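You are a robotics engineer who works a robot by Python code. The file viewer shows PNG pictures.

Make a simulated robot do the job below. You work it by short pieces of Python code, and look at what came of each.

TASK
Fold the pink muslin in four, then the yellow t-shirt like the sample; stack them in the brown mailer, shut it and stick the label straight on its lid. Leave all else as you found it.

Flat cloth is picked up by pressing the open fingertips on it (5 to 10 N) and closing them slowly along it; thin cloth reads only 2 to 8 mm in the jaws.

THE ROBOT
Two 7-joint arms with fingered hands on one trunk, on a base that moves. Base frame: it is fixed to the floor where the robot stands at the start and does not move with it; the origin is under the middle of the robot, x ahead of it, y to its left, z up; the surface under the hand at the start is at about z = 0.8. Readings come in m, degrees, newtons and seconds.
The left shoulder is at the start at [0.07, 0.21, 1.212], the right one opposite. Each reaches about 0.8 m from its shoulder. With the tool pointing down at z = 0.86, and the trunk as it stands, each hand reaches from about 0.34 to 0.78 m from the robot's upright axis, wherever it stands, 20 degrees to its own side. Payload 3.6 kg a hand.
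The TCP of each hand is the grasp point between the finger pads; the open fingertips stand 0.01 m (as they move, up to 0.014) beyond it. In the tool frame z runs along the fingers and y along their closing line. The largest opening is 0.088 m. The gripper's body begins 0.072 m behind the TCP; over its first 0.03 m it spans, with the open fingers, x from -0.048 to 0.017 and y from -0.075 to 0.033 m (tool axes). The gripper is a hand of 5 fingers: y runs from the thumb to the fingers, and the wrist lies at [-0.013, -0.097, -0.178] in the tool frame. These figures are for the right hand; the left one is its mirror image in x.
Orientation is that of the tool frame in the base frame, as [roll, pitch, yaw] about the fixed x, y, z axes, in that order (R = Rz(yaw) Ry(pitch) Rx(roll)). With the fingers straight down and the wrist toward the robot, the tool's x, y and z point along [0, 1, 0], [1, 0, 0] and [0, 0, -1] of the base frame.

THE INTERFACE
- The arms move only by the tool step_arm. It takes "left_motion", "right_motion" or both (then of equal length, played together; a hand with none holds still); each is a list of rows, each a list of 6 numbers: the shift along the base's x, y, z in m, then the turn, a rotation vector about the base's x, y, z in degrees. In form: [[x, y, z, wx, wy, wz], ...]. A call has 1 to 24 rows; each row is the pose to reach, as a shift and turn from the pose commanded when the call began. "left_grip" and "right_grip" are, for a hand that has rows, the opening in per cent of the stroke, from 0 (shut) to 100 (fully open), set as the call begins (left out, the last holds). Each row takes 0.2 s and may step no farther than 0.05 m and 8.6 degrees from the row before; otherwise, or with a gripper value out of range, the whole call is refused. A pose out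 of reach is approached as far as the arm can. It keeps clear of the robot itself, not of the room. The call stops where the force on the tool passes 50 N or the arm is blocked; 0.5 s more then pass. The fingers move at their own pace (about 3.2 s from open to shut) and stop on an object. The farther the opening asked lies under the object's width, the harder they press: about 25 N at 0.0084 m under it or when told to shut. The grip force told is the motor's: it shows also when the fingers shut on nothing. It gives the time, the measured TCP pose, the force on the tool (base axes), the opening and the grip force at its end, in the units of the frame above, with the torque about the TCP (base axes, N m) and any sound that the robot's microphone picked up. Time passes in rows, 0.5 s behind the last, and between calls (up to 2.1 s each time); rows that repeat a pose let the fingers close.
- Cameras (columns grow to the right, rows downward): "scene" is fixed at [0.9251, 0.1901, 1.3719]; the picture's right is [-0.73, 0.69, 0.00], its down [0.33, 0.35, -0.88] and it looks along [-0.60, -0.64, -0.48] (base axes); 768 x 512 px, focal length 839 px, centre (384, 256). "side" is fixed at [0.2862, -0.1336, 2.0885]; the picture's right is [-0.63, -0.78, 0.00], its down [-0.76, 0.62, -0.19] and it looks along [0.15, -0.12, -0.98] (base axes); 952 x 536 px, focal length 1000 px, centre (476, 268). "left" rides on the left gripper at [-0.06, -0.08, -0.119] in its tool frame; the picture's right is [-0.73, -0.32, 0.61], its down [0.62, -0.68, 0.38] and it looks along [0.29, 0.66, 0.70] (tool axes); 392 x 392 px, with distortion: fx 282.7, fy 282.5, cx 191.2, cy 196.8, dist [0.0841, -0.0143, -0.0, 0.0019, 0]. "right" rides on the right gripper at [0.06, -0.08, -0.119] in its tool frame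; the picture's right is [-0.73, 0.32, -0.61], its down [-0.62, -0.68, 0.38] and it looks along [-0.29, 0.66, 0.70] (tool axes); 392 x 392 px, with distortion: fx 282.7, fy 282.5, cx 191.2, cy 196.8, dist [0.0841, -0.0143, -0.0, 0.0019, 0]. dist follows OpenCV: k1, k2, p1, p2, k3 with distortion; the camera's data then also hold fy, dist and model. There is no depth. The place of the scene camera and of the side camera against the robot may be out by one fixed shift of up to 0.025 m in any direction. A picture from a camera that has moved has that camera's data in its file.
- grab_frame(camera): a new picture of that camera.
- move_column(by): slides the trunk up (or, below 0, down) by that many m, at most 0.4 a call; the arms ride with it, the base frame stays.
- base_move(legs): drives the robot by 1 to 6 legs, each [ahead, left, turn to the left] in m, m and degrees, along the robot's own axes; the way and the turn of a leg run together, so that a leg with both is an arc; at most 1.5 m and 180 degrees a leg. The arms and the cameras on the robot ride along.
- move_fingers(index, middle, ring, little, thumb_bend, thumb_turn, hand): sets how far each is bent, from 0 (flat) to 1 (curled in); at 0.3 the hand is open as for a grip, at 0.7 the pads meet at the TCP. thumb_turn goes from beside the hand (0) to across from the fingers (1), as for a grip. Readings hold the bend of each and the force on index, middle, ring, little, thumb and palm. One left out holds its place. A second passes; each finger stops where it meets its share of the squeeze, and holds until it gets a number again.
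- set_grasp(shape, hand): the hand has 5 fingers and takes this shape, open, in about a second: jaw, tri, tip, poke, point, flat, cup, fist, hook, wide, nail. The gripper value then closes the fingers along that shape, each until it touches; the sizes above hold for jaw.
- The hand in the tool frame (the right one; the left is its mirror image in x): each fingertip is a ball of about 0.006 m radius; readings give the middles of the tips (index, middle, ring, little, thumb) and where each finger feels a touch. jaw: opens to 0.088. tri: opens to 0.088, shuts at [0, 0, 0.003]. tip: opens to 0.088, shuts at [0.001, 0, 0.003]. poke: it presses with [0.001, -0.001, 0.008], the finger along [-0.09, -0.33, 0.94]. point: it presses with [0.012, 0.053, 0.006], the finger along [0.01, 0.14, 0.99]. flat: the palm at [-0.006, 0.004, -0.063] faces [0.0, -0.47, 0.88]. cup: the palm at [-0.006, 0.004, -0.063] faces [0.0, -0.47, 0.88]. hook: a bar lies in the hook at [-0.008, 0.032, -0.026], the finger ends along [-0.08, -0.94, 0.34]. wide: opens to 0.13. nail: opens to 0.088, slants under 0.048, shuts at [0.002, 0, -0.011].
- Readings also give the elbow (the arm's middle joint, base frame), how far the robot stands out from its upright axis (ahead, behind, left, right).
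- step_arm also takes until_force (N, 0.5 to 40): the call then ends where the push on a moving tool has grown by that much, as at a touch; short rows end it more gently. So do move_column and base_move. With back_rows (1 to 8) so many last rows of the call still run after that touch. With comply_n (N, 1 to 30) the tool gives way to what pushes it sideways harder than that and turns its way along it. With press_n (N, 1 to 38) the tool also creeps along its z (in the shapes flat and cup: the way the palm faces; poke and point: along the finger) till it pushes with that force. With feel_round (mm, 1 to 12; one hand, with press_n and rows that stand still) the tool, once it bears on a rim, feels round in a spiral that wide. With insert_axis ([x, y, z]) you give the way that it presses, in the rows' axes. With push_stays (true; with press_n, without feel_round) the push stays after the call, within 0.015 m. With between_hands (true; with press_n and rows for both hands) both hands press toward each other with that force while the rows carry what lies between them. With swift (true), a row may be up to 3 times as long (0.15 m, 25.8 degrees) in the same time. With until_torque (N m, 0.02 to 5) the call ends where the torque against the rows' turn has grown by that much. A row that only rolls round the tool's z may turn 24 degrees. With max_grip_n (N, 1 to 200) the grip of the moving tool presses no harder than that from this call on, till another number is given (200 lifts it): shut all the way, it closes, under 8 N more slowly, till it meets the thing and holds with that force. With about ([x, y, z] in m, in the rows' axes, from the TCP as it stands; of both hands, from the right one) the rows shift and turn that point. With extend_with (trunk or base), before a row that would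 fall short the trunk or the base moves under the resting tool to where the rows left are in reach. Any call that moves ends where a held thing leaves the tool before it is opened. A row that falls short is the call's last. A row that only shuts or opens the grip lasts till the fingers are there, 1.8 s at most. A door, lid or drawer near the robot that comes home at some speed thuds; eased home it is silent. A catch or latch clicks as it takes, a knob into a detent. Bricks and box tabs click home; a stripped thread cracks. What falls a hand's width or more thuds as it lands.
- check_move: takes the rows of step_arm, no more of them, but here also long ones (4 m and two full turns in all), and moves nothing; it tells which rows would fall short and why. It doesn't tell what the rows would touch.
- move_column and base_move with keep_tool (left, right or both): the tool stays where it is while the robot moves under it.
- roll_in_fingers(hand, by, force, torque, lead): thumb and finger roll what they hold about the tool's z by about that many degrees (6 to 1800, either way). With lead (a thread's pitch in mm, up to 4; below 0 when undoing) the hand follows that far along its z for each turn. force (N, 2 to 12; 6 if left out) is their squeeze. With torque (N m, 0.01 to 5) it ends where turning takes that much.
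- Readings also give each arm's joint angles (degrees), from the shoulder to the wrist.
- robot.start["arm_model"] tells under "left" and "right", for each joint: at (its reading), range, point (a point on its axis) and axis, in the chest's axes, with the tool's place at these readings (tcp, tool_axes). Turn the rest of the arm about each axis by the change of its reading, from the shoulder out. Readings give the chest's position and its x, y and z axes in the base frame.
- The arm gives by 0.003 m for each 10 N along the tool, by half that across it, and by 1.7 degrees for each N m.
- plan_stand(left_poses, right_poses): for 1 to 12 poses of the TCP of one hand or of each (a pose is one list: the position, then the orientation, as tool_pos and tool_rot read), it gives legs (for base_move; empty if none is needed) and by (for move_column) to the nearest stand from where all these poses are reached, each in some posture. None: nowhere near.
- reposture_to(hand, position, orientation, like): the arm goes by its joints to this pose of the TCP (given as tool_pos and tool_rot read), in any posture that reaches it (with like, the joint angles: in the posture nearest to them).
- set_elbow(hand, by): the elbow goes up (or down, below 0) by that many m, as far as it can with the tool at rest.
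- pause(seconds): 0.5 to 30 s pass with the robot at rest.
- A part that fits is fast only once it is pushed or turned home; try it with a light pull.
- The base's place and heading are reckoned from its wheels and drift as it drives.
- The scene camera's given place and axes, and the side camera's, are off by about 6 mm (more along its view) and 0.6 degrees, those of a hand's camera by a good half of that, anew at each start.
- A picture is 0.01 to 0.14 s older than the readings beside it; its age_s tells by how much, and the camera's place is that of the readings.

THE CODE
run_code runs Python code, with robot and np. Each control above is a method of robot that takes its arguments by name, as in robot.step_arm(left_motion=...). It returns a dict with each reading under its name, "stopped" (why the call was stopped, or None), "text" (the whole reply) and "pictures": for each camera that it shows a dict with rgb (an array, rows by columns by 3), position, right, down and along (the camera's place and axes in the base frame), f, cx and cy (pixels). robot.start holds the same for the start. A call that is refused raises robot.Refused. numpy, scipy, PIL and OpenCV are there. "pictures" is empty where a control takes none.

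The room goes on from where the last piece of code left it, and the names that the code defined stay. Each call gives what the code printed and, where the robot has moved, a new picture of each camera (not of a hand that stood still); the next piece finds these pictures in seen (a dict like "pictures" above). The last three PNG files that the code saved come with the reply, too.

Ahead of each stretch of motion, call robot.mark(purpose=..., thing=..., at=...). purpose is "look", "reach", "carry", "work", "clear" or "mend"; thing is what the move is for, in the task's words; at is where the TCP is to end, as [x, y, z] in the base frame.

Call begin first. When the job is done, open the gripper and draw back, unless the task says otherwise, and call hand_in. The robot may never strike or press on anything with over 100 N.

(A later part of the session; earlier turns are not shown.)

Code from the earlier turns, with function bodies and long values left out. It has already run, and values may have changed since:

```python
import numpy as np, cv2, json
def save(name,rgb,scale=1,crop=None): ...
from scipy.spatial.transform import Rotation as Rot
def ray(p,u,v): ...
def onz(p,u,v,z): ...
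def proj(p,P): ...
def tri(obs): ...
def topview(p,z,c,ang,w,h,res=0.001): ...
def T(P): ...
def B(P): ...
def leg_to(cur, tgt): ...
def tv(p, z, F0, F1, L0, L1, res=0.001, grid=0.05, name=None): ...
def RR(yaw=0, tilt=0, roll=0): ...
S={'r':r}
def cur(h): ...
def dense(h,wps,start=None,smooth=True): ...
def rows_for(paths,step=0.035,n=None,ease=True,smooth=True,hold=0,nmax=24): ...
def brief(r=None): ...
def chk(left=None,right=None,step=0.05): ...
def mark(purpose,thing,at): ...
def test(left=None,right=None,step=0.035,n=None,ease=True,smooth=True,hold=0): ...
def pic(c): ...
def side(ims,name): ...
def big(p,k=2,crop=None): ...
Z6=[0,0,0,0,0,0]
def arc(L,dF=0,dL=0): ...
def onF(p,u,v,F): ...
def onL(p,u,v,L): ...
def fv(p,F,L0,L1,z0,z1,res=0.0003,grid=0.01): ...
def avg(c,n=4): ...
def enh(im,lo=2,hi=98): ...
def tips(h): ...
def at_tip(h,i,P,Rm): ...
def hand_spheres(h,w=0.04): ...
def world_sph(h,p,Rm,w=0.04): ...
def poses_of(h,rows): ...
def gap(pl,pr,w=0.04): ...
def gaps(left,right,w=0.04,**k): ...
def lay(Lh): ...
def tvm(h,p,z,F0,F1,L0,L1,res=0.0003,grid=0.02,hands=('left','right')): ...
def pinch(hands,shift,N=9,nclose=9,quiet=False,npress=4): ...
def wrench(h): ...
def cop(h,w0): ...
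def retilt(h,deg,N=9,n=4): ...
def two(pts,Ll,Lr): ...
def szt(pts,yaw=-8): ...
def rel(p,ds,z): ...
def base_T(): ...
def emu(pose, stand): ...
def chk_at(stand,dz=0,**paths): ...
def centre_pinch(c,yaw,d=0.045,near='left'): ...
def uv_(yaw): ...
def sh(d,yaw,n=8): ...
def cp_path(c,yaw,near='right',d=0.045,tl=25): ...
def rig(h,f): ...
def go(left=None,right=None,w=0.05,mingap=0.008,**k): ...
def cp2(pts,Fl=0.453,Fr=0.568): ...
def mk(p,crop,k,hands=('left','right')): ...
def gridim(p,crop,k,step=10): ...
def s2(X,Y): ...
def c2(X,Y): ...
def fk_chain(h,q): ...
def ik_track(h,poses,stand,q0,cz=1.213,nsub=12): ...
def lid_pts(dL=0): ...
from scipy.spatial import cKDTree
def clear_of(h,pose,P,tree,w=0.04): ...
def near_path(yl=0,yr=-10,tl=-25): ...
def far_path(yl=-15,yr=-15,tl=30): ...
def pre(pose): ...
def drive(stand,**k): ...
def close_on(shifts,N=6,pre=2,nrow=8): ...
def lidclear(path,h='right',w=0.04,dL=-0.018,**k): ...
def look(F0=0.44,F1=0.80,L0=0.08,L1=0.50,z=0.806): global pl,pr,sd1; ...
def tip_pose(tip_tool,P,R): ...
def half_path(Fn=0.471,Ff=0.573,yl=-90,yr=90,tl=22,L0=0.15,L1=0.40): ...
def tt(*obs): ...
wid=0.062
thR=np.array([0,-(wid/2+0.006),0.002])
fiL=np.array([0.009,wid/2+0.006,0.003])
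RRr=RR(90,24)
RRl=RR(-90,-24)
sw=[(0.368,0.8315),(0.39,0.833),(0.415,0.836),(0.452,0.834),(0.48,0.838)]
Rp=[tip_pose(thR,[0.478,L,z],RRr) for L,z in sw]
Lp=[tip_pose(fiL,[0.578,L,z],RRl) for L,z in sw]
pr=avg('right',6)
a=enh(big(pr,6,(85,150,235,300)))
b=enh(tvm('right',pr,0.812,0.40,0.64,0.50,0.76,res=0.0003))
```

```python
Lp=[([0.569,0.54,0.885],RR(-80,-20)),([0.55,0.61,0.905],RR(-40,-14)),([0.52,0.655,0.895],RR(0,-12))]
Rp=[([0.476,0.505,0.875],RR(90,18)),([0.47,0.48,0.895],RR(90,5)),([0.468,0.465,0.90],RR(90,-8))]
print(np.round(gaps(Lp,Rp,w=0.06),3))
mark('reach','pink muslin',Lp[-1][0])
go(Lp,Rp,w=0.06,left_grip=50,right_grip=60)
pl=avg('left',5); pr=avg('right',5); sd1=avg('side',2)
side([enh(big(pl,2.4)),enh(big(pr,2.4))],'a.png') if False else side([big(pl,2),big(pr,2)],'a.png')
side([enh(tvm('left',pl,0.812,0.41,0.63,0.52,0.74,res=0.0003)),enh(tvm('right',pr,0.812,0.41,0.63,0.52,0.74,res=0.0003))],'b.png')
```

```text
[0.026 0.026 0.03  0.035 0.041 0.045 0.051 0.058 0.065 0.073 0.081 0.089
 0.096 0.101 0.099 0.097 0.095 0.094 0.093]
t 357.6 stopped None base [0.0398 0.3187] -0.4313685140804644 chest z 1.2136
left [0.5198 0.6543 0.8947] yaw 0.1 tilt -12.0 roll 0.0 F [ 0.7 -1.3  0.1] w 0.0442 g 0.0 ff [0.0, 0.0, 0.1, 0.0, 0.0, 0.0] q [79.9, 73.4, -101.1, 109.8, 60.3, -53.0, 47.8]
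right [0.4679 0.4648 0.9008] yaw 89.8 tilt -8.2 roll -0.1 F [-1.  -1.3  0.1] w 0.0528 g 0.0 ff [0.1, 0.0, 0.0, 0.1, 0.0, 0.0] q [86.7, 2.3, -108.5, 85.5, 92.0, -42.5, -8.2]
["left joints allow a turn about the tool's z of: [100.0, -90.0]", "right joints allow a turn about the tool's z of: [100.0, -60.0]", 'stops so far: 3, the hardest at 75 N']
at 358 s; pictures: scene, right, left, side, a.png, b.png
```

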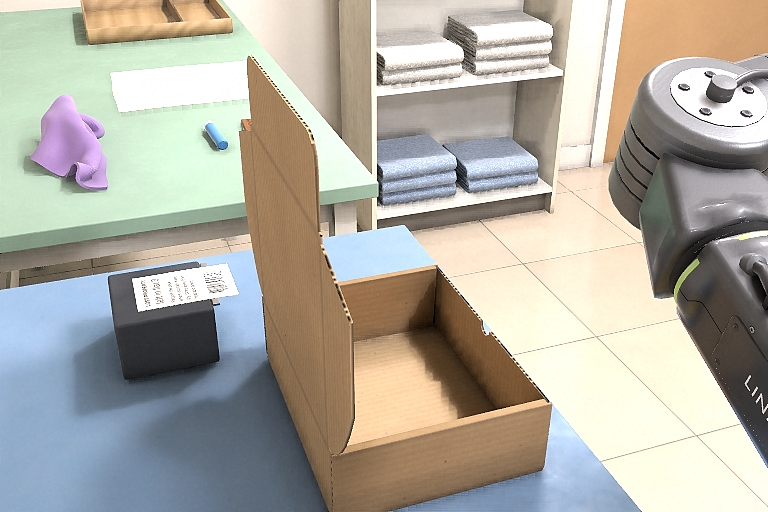

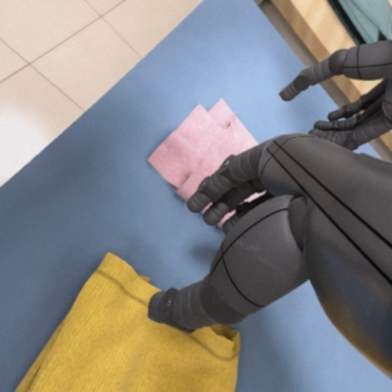

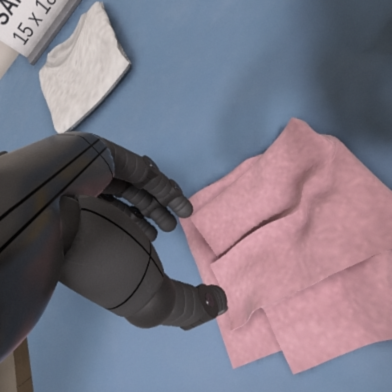

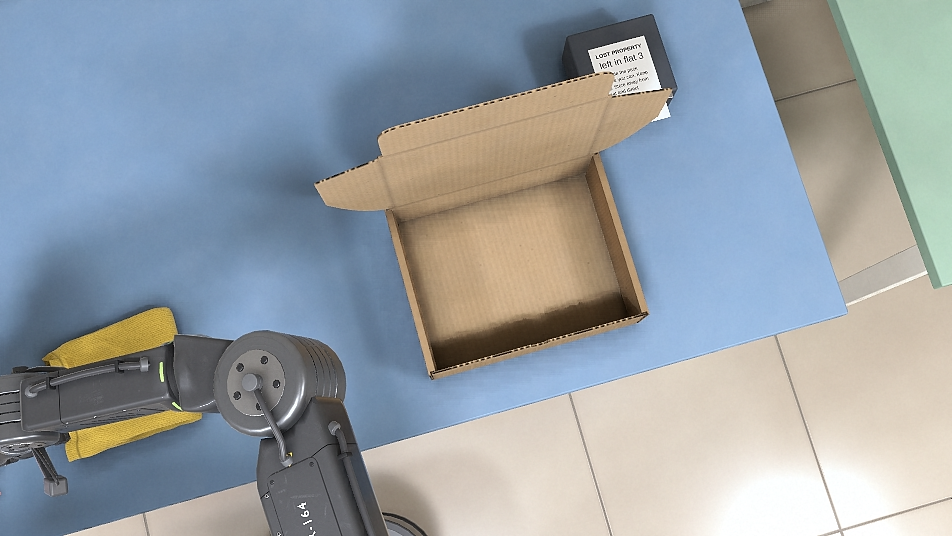

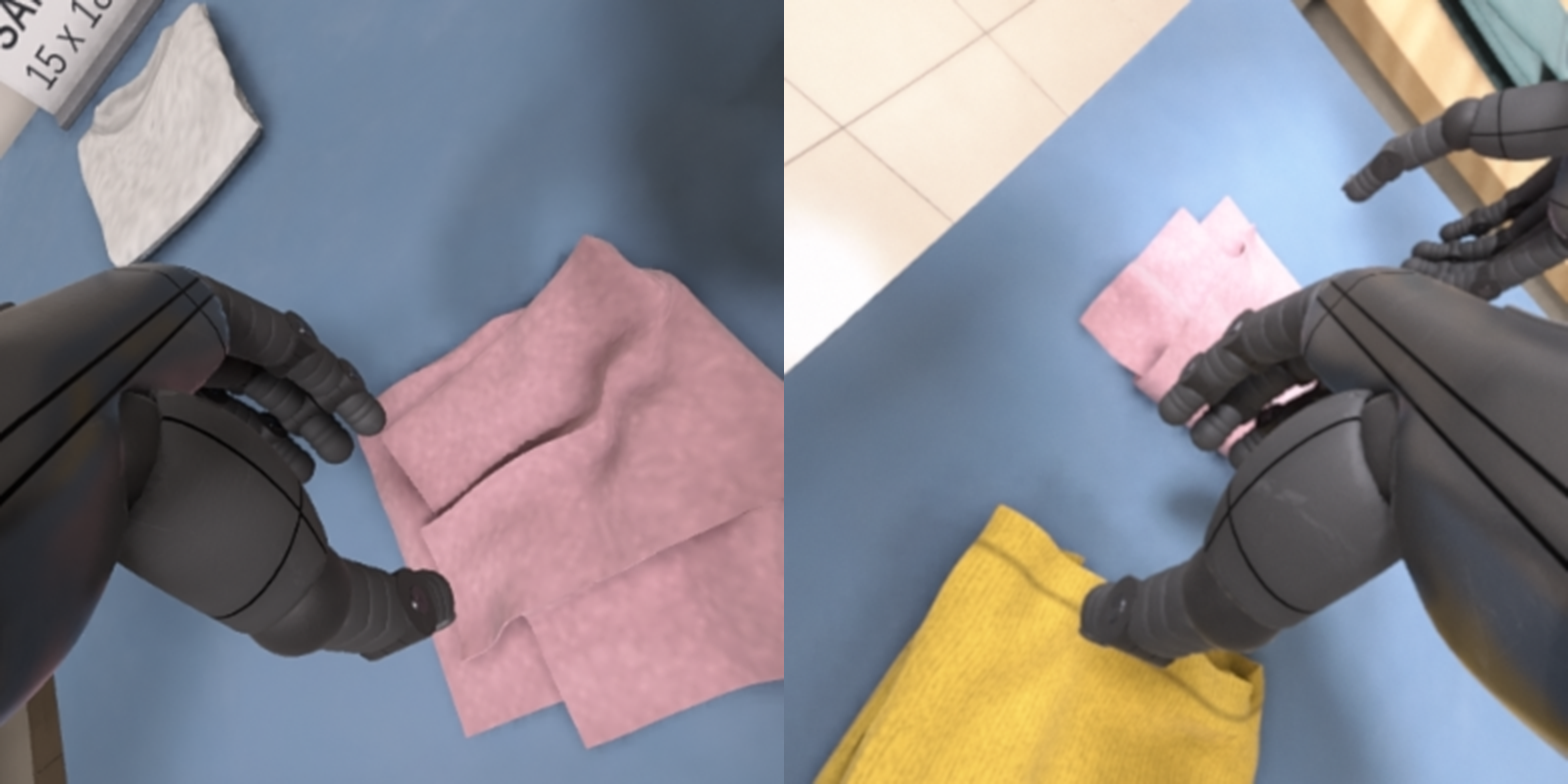

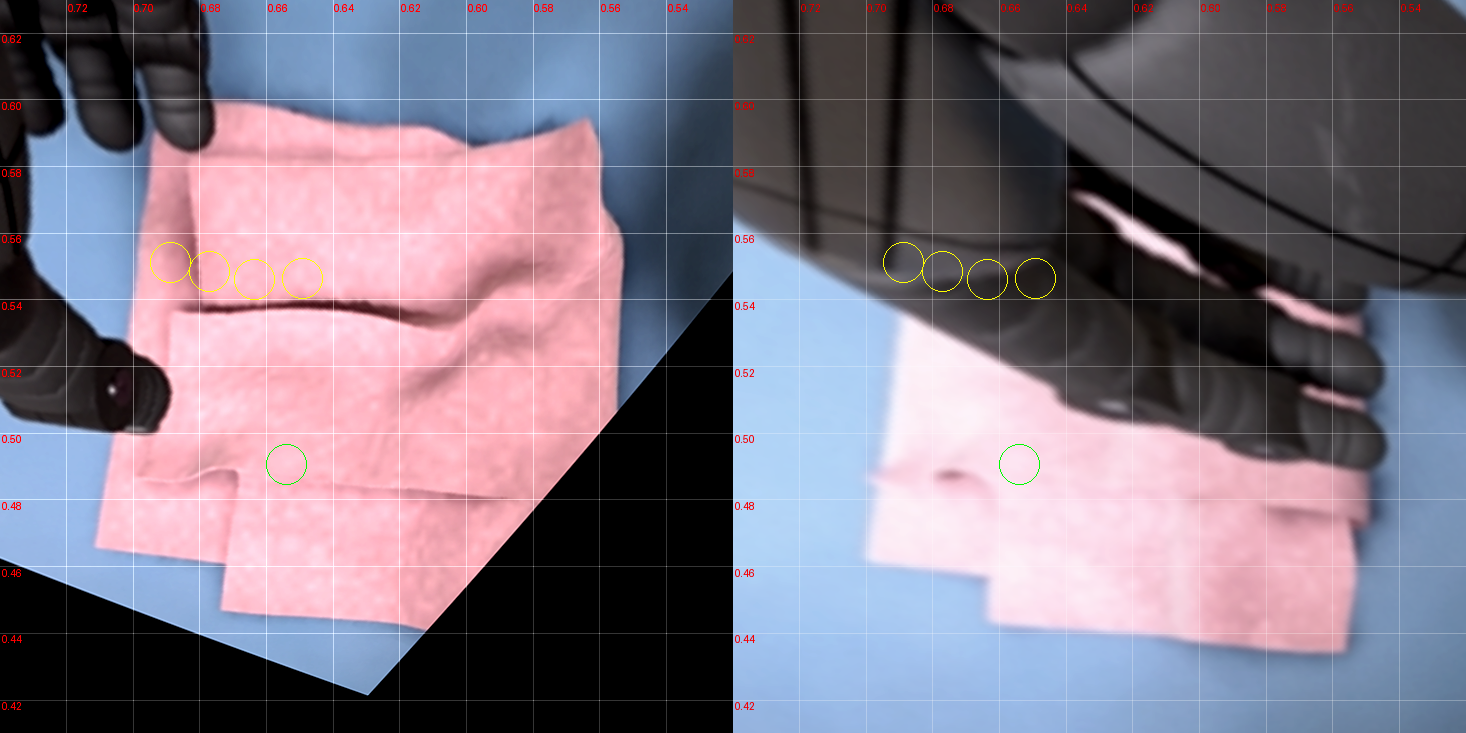

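```python
mark('work','pink muslin',[0.52,0.645,0.812])
go([([0.530,0.647,0.845],RR(0,-3)),([0.533,0.645,0.815],RR(0,0.5))],None,step=0.02,quiet=True)
S['r']=robot.step_arm(left_motion=[Z6]*3,press_n=4.5); brief()
rows=[list(B(np.array([-0.013*min(1,(i+1)/5),0,0])))+[0,0,0] for i in range(6)]
S['r']=robot.step_arm(left_motion=rows,left_grip=80,press_n=4.5); brief()
pl=avg('left',5); pr=avg('right',5)
side([big(pl,2),big(pr,2)],'a.png')
side([enh(tvm('left',pl,0.808,0.41,0.63,0.52,0.74,res=0.0003)),enh(tvm('right',pr,0.808,0.41,0.63,0.52,0.74,res=0.0003))],'b.png')
```

```text
t 361.2 stopped None base [0.0398 0.3187] -0.4313685140804644 chest z 1.2134
left [0.5332 0.6447 0.8145] yaw 0.2 tilt 0.4 roll 0.2 F [-1.  -0.7  1.6] w 0.0442 g 0.0 ff [0.0, 0.1, 0.0, 0.1, 0.0, 0.0] q [66.3, 68.9, -103.3, 105.6, 26.8, -38.4, 73.4]
right [0.4678 0.4649 0.9008] yaw 89.8 tilt -8.2 roll -0.1 F [-0.9 -1.3  0.1] w 0.0528 g 0.0 ff [0.1, 0.1, 0.1, 0.0, 0.0, 0.0] q [86.7, 2.3, -108.5, 85.5, 92.0, -42.5, -8.2]
["left joints allow a turn about the tool's z of: [20.0, -140.0]", 'stops so far: 3, the hardest at 75 N']
t 362.7 stopped None base [0.0398 0.3187] -0.4313685140804644 chest z 1.2134
left [0.5205 0.6444 0.8114] yaw 0.2 tilt 0.4 roll 0.2 F [ 1.1 -0.6  2.6] w 0.0707 g 0.1 ff [0.0, 0.1, 0.0, 0.0, 0.0, 0.1] q [64.7, 70.2, -103.0, 107.7, 24.0, -38.9, 75.3]
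right [0.4677 0.4647 0.9008] yaw 89.8 tilt -8.2 roll -0.1 F [-0.9 -0.9  0. ] w 0.0528 g 0.0 ff [0.0, 0.1, 0.0, 0.0, 0.1, 0.0] q [86.7, 2.3, -108.5, 85.4, 92.0, -42.5, -8.3]
["left joints allow a turn about the tool's z of: [20.0, -130.0]", 'stops so far: 3, the hardest at 75 N']
at 363 s; pictures: scene, left, side, a.png, b.png
```

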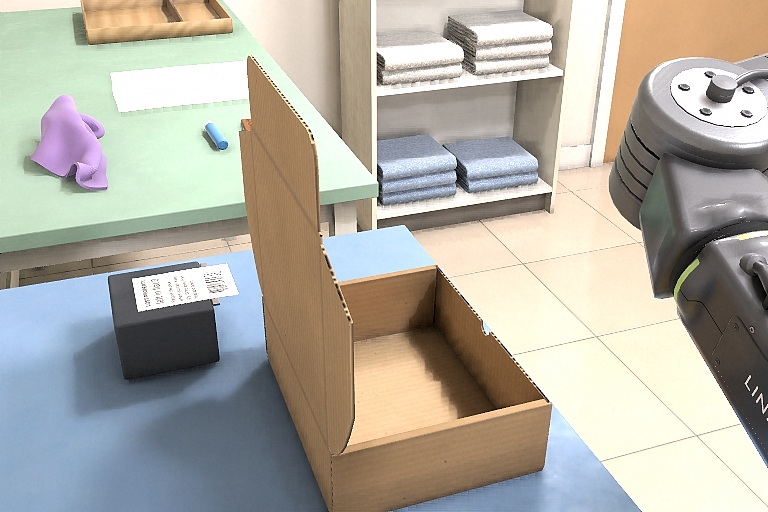

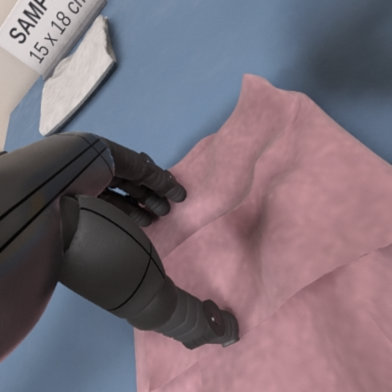

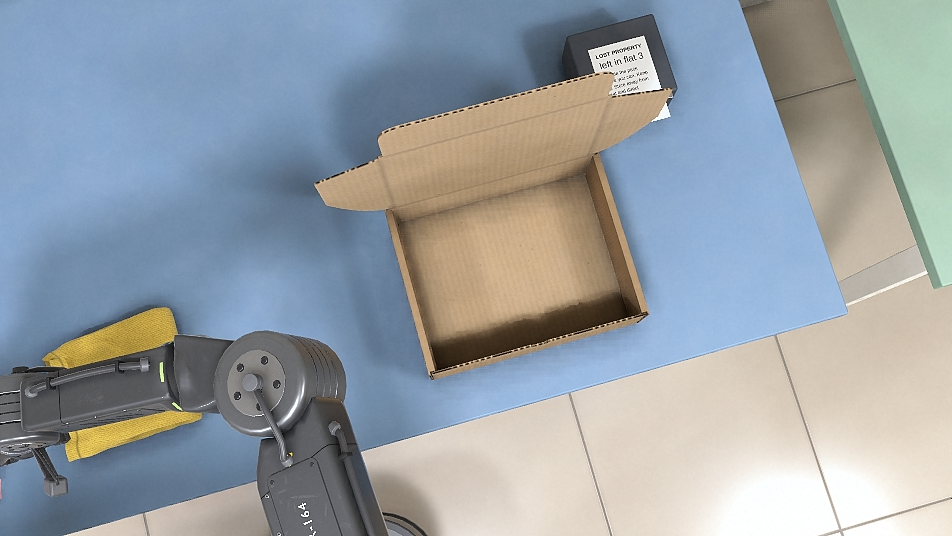

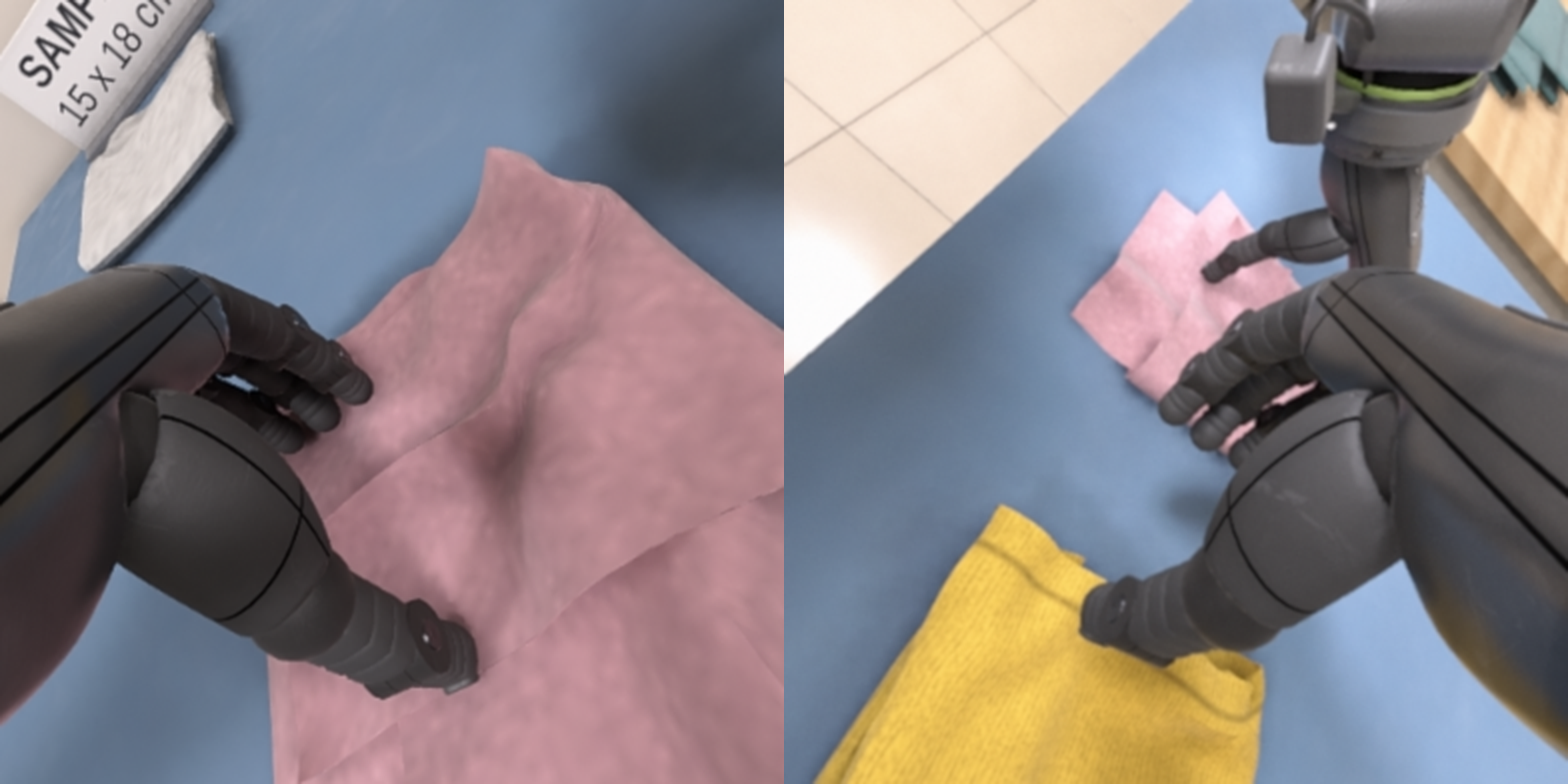

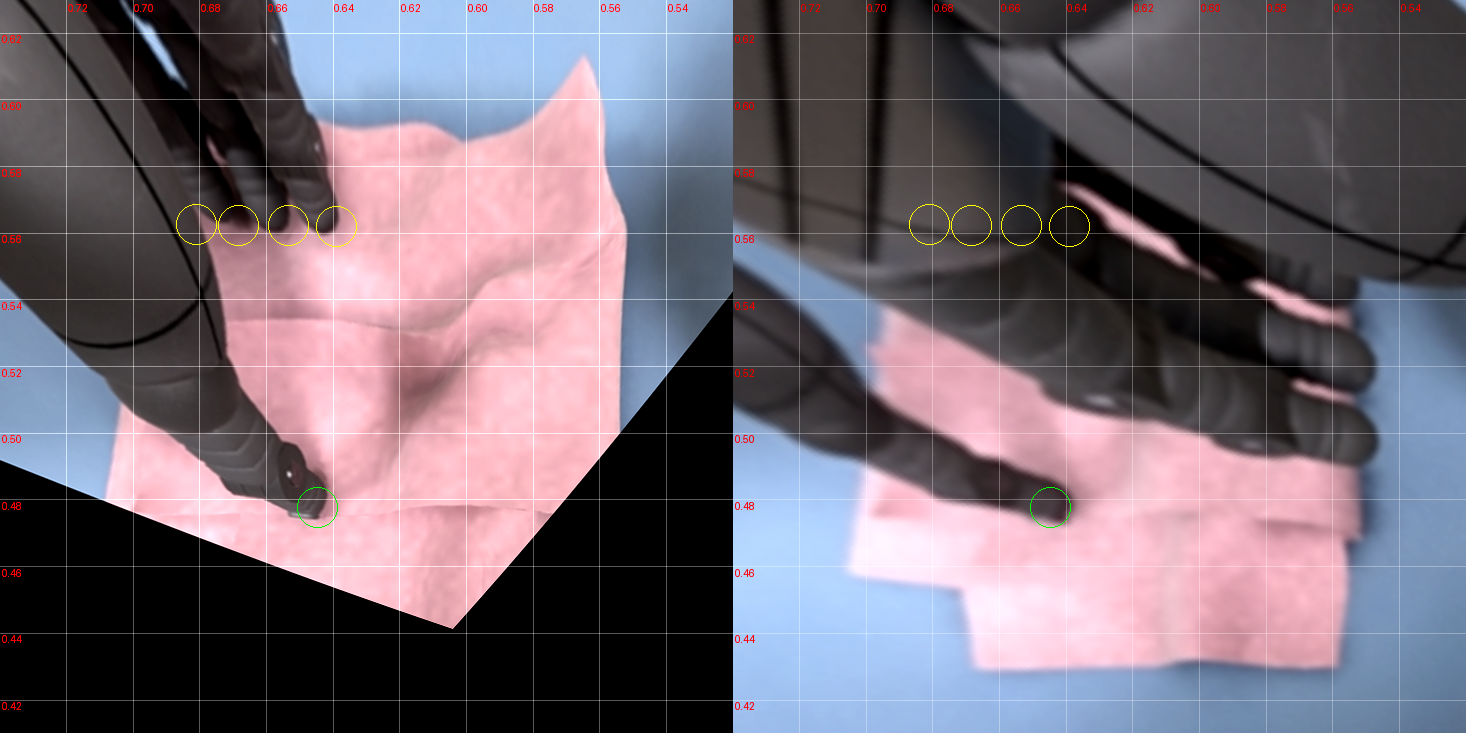

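```python
mark('mend','pink muslin',[0.52,0.655,0.811])
go([([0.521,0.646,0.826],RR(0,0.5)),([0.530,0.654,0.828],RR(0,0.5))],None,n=5,ease=False,left_grip=52,quiet=True)
go([([0.530,0.655,0.8105],RR(0,0.5))],None,n=3,ease=False,quiet=True)
S['r']=robot.step_arm(left_motion=[Z6]*3,press_n=5.5); brief()
rows=[list(B(np.array([-0.011*min(1,(i+1)/4.5),0,0])))+[0,0,0] for i in range(5)]
S['r']=robot.step_arm(left_motion=rows,left_grip=77,press_n=5.5); brief()
pl=avg('left',5); pr=avg('right',5)
side([big(pl,2),big(pr,2)],'a.png')
side([enh(tvm('left',pl,0.808,0.41,0.63,0.52,0.74,res=0.0003)),enh(tvm('right',pr,0.808,0.41,0.63,0.52,0.74,res=0.0003))],'b.png')
```

```text
t 366.7 stopped None base [0.0398 0.3187] -0.4313685140804644 chest z 1.2134
left [0.5305 0.6552 0.8121] yaw 0.2 tilt 0.3 roll 0.0 F [ 0.7 -0.6  6.5] w 0.0454 g 0.2 ff [0.0, 0.0, 0.0, 0.1, 0.0, 0.1] q [65.0, 70.0, -102.4, 104.7, 27.3, -36.5, 72.0]
right [0.4675 0.4647 0.9009] yaw 89.8 tilt -8.2 roll -0.1 F [-1.1 -1.   0. ] w 0.0528 g 0.1 ff [0.0, 0.1, 0.0, 0.0, 0.0, 0.1] q [86.7, 2.3, -108.5, 85.4, 92.0, -42.5, -8.3]
["left joints allow a turn about the tool's z of: [20.0, -150.0]", 'stops so far: 3, the hardest at 75 N']
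t 368.3 stopped None base [0.0398 0.3187] -0.4313685140804644 chest z 1.2134
left [0.5189 0.6546 0.8115] yaw 0.2 tilt -0.0 roll -0.1 F [-1.1 -0.8  7.9] w 0.0406 g 3.2 ff [0.1, 0.0, 0.0, 0.0, 0.0, 0.0] q [64.1, 71.4, -102.2, 106.7, 26.1, -37.1, 72.9]
right [0.4676 0.4646 0.9008] yaw 89.8 tilt -8.2 roll -0.1 F [-0.8 -1.3  0. ] w 0.0528 g 0.0 ff [0.0, 0.0, 0.0, 0.1, 0.0, 0.0] q [86.6, 2.2, -108.4, 85.2, 92.1, -42.5, -8.4]
["left joints allow a turn about the tool's z of: [20.0, -140.0]", 'stops so far: 3, the hardest at 75 N']
at 369 s; pictures: scene, left, side, a.png, b.png
```

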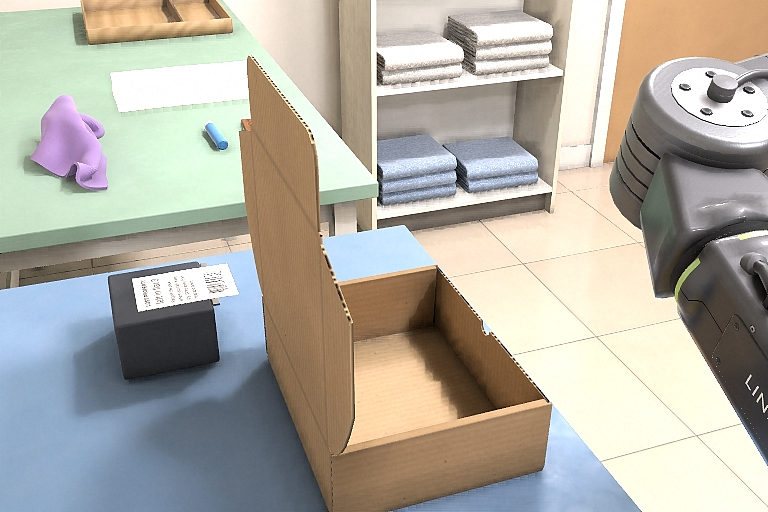

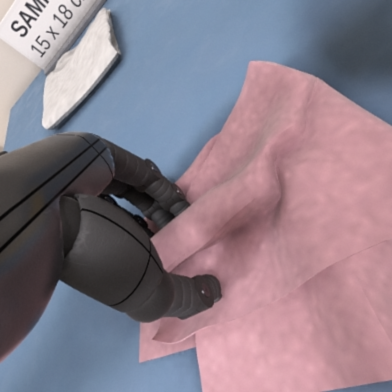

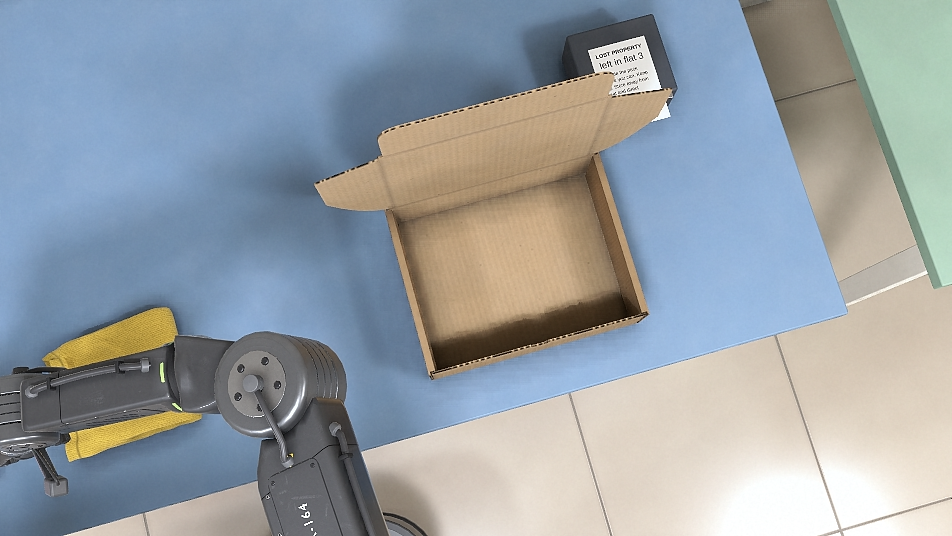

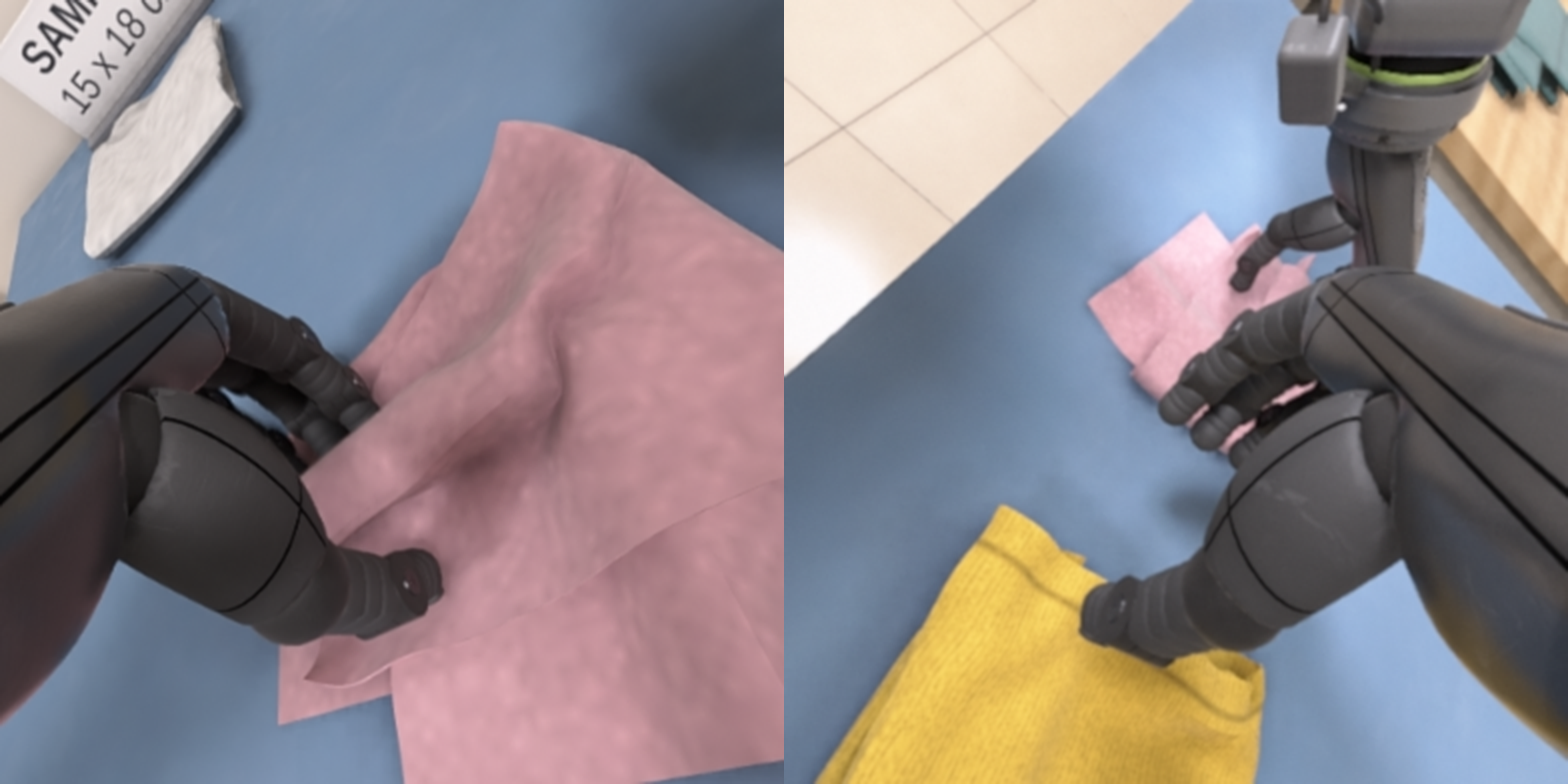

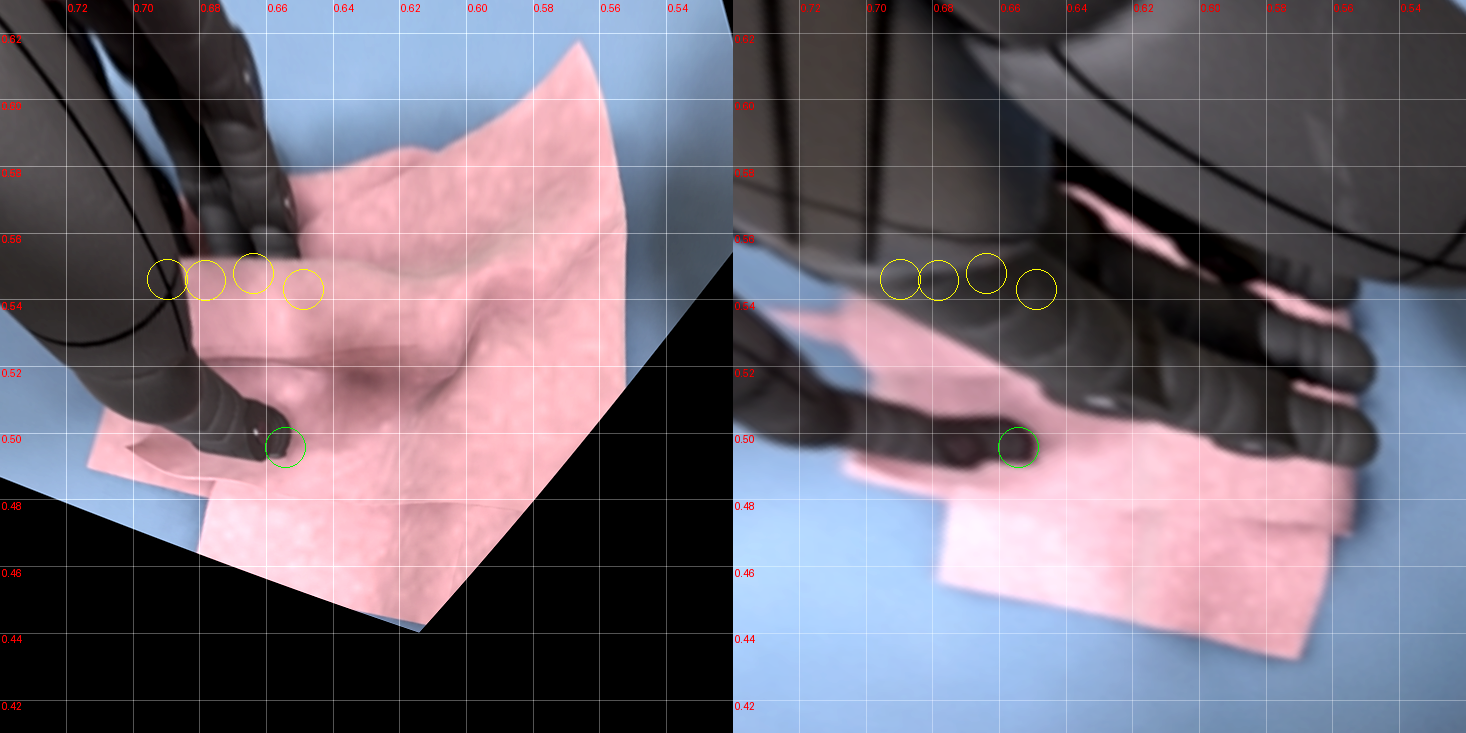

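```python
print(S['r']['text'][:3500])
r=robot.grab_frame(camera='left'); print(r['text'][:1500])
```

```text
time: 368.3
left_tool_pos: [0.736, 0.3951, 0.8115]
left_tool_rot: [-180.0, 0.1, 66.8]
left_ft_force: [-1.3, -0.3, 7.9]
left_wrist_torque: [0.14, -0.01, 0.07]
left_gripper_width: 0.0406
left_grasp_force: 3.2
left_shape: jaw
left_bend: [0.53, 0.49, 0.51, 0.53, 0.53, 1.0]
left_finger forces: [0.1, 0.0, 0.0, 0.0, 0.0, 0.0]
left_fingertips: [[-0.0056, 0.0242, 0.0026], [0.0092, 0.0291, 0.0029], [0.0237, 0.027, 0.0017], [0.035, 0.0272, -0.0103], [-0.0002, -0.0232, 0.0015]]
left_joint angles: [64.1, 71.4, -102.2, 106.7, 26.1, -37.1, 72.9]
left_elbow: [0.526, 0.654, 1.153]
right_tool_pos: [0.6135, 0.241, 0.9008]
right_tool_rot: [-171.8, 0.1, 156.4]
right_ft_force: [-1.3, -0.9, 0.0]
right_wrist_torque: [0.12, -0.17, -0.04]
right_gripper_width: 0.0528
right_grasp_force: 0.0
right_shape: jaw
right_bend: [0.47, 0.46, 0.45, 0.45, 0.46, 0.99]
right_finger forces: [0.0, 0.0, 0.0, 0.1, 0.0, 0.0]
right_fingertips: [[0.006, 0.032, 0.0032], [-0.0093, 0.0318, 0.0031], [-0.0229, 0.0331, 0.0005], [-0.0357, 0.0349, -0.0096], [-0.0005, -0.0331, 0.0025]]
right_joint angles: [86.6, 2.2, -108.4, 85.2, 92.1, -42.5, -8.4]
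right_elbow: [0.432, -0.054, 1.186]
left joints allow a turn about the tool's z of: [20.0, -140.0]
trunk travel left (down, up): [-0.749, 0.191]
robot x, y, heading: [0.163, 0.2768, -23.8]
stands out: [0.53, 0.27, 0.56, 0.27]
chest position: [0.1676, 0.2756, 1.2134]
chest axes: [[0.9166, -0.3998, -0.0018], [0.3998, 0.9166, -0.001], [0.0021, 0.0002, 1.0]]
stops so far: 3, the hardest at 75 N
taken
at 369 s; pictures: none, as the robot has not moved
```

```python
mark('mend','pink muslin',[0.517,0.655,0.811])
S['r']=robot.step_arm(left_motion=[Z6]*9,left_grip=100,press_n=3.5); brief()
def mus():
    global pl,pr
    pl=avg('left',4); pr=avg('right',4)
    side([big(pl,2),big(pr,2)],'a.png')
    side([enh(tvm('left',pl,0.808,0.41,0.63,0.52,0.74,res=0.0003)),enh(tvm('right',pr,0.808,0.41,0.63,0.52,0.74,res=0.0003))],'b.png')
mus()
```

```text
t 371.2 stopped None base [0.0398 0.3187] -0.4313685140804644 chest z 1.2134
left [0.5195 0.6555 0.8109] yaw 0.3 tilt 0.6 roll 0.0 F [ 0.3 -0.4  4.4] w 0.0826 g 0.1 ff [0.1, 0.0, 0.0, 0.0, 0.0, 0.1] q [63.6, 71.5, -102.0, 106.9, 24.7, -36.9, 73.9]
right [0.4676 0.4647 0.9008] yaw 89.8 tilt -8.2 roll -0.1 F [-1.3 -1.  -0.4] w 0.0528 g 0.0 ff [0.0, 0.0, 0.0, 0.1, 0.1, 0.1] q [86.7, 2.3, -108.5, 85.4, 92.0, -42.5, -8.3]
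["left joints allow a turn about the tool's z of: [20.0, -140.0]", 'stops so far: 3, the hardest at 75 N']
at 371 s; pictures: scene, left, side, a.png, b.png
```

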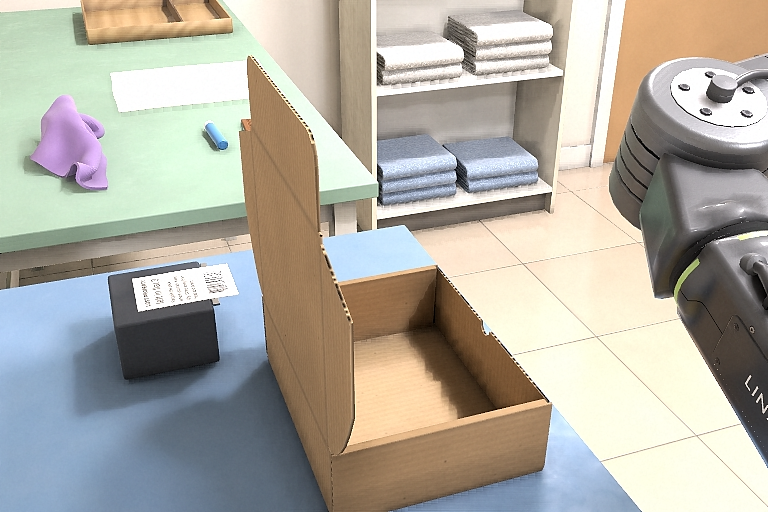

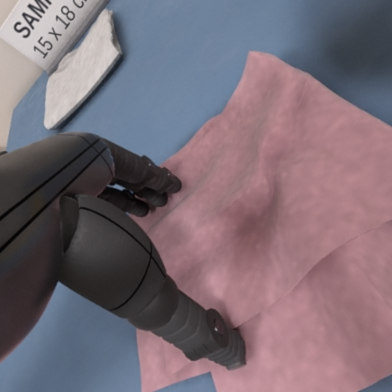

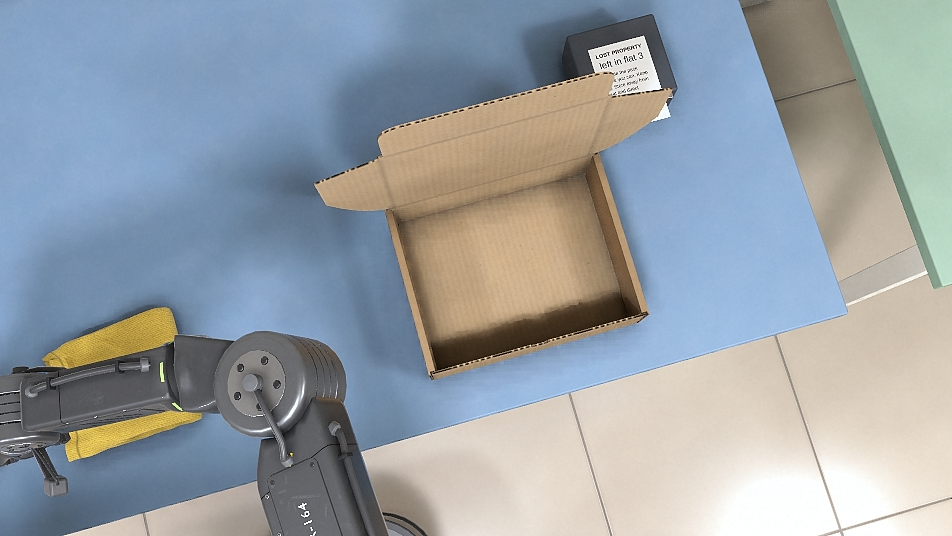

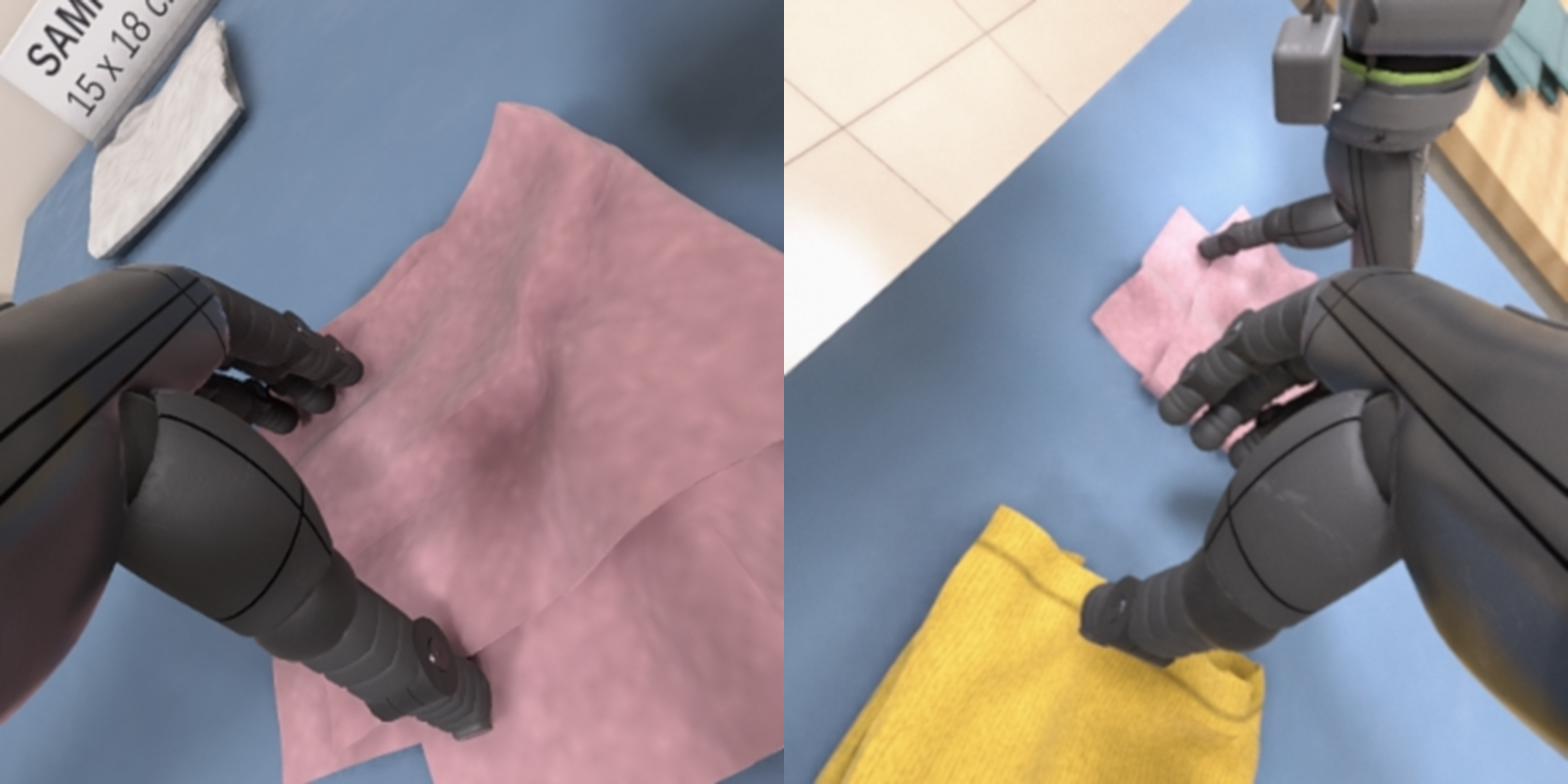

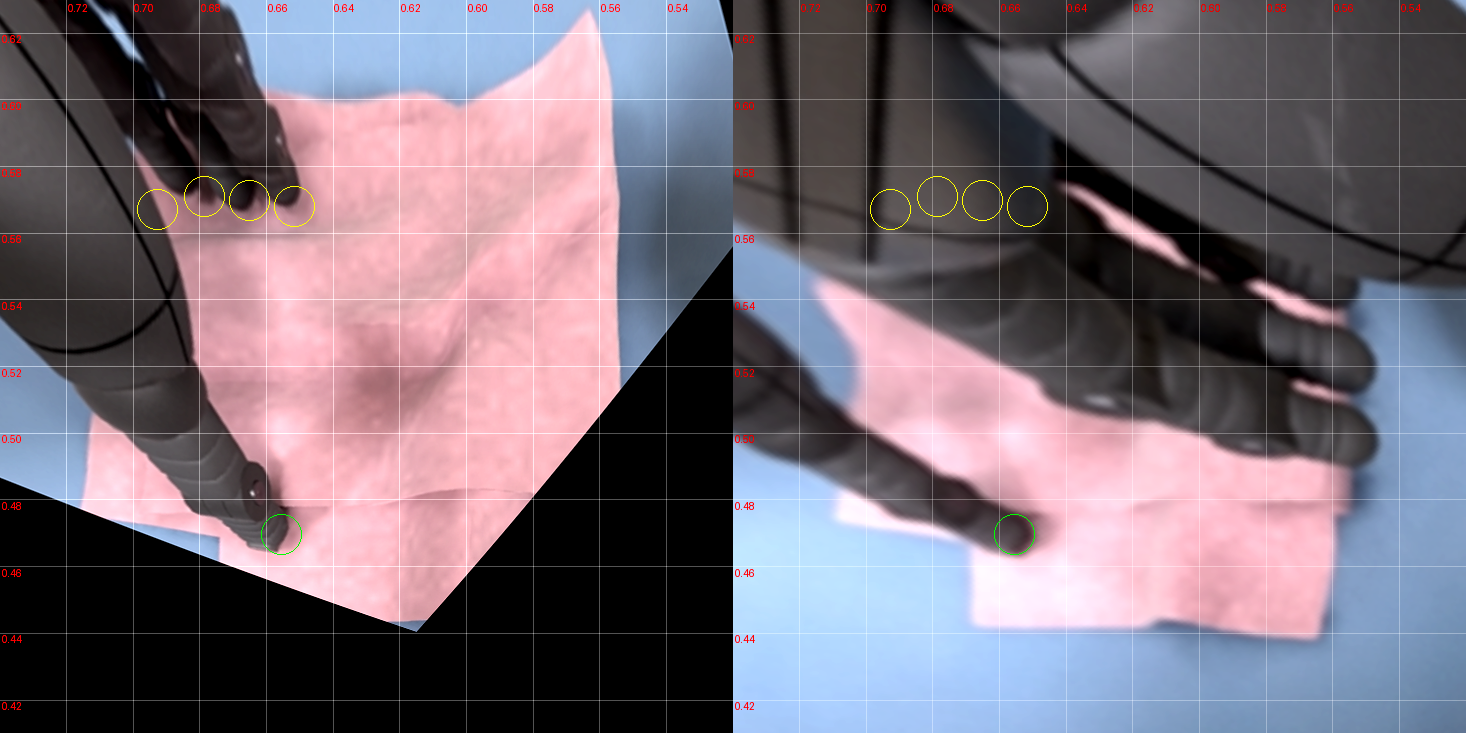

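```python
trb=cKDTree(lid_pts(-0.018))
qL0=[72.1, 28.5, -92.0, 77.3, 100.2, -53.6, -49.7]; qR0=[70.9, 26.7, -99.6, 98.0, 87.2, -34.4, -25.3]
def lean(yaw,tilt,ln):
    # ln>0: the wrist leans toward the robot
    return Rot.from_euler('y',-ln,degrees=True).as_matrix()@RR(yaw,tilt)
def evalp(stand,pts,Fl=0.568,Fr=0.48,ln=0,yl=-90,yr=90,cz=1.213,w=0.004):
    Lp=[([Fl,L,z],lean(yl,t,ln)) for L,z,t in pts]; Rp=[([Fr,L,z],lean(yr,-t,ln)) for L,z,t in pts]
    out=[]
    for h,ps,q in (('left',Lp,qL0),('right',Rp,qR0)):
        o=ik_track(h,ps,stand,q,cz=cz)
        cl=np.array([clear_of(h,p,x[1],trb,w) for p,x in zip(ps,o)])
        out.append((h,round(max(x[2] for x in o),3),cl.min(0),np.round(o[-1][0])))
    return out,min(gap(a,b,w)[0] for a,b in zip(Lp,Rp)),Lp,Rp
mus_pts=[(0.12,1.02,0),(0.0,0.99,0),(-0.06,0.95,0),(-0.14,0.89,-5),(-0.19,0.83,-10)]
for st in [(0.04,-0.05,0),(0.10,-0.05,0),(0.10,-0.12,0),(0.10,0.0,-15),(0.10,0.05,-25)]:
    for ln in (0,12):
        o,g,Lp,Rp=evalp(st,mus_pts,ln=ln)
        print(st,ln,o,g)
    print(chk_at(st,left=Lp,right=Rp))
```

```text
(0.04, -0.05, 0) 0 [('left', np.float64(0.0), array([-0.004,  0.007]), array([ 70., -10., -96.,  41.,  98., -53., -45.])), ('right', np.float64(0.0), array([0.011, 0.061]), array([ 58.,  54., -89.,  96., 117., -42., -74.]))] 0.023
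(0.04, -0.05, 0) 12 [('left', np.float64(0.0), array([0.026, 0.045]), array([  71.,   -3., -100.,   59.,   79.,  -44.,  -28.])), ('right', np.float64(0.0), array([0.011, 0.061]), array([ 63.,  58., -98., 103., 114., -27., -79.]))] 0.018
['every row is in reach']
(0.1, -0.05, 0) 0 [('left', np.float64(0.0), array([-0.004,  0.006]), array([  71.,   -1., -100.,   66.,   88.,  -49.,  -25.])), ('right', np.float64(0.0), array([0.011, 0.061]), array([ 61.,  61., -98., 109., 113., -33., -70.]))] 0.023
(0.1, -0.05, 0) 12 [('left', np.float64(0.0), array([0.026, 0.045]), array([  70.,    2., -101.,   77.,   65.,  -47.,  -10.])), ('right', np.float64(0.0), array([0.011, 0.061]), array([  73.,   63., -116.,  116.,  109.,  -16.,  -73.]))] 0.018
['every row is in reach']
(0.1, -0.12, 0) 0 [('left', np.float64(0.0), array([-0.004,  0.006]), array([  71.,   12., -100.,   79.,   86.,  -49.,  -25.])), ('right', np.float64(0.0), array([0.011, 0.061]), array([  65.,   51., -102.,  110.,  100.,  -27.,  -51.]))] 0.023
(0.1, -0.12, 0) 12 [('left', np.float64(0.0), array([0.026, 0.045]), array([ 69.,  15., -99.,  89.,  63., -47., -11.])), ('right', np.float64(0.0), array([0.011, 0.061]), array([  77.,   50., -122.,  117.,   66.,  -10.,  -22.]))] 0.018
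['every row is in reach']
(0.1, 0.0, -15) 0 [('left', np.float64(0.0), array([-0.004,  0.006]), array([ 71.,  12., -99.,  76.,  80., -47., -10.])), ('right', np.float64(0.0), array([0.011, 0.061]), array([ 60.,  45., -90.,  95., 115., -49., -78.]))] 0.023
(0.1, 0.0, -15) 12 [('left', np.float64(0.0), array([0.026, 0.045]), array([ 69.,  14., -98.,  84.,  57., -49.,   4.])), ('right', np.float64(0.0), array([0.011, 0.061]), array([ 62.,  50., -97., 102., 114., -35., -84.]))] 0.018
['every row is in reach']
(0.1, 0.05, -25) 0 [('left', np.float64(0.0), array([-0.004,  0.006]), array([ 71.,  18., -98.,  77.,  76., -47.,  -3.])), ('right', np.float64(0.0), array([0.011, 0.061]), array([ 61.,  34., -87.,  81., 117., -61., -86.]))] 0.023
(0.1, 0.05, -25) 12 [('left', np.float64(0.0), array([0.026, 0.039]), array([ 70.,  18., -98.,  85.,  54., -50.,  11.])), ('right', np.float64(0.0), array([0.011, 0.061]), array([ 60.,  40., -89.,  89., 117., -49., -93.]))] 0.018
['every row is in reach']
at 371 s; pictures: scene, side
```

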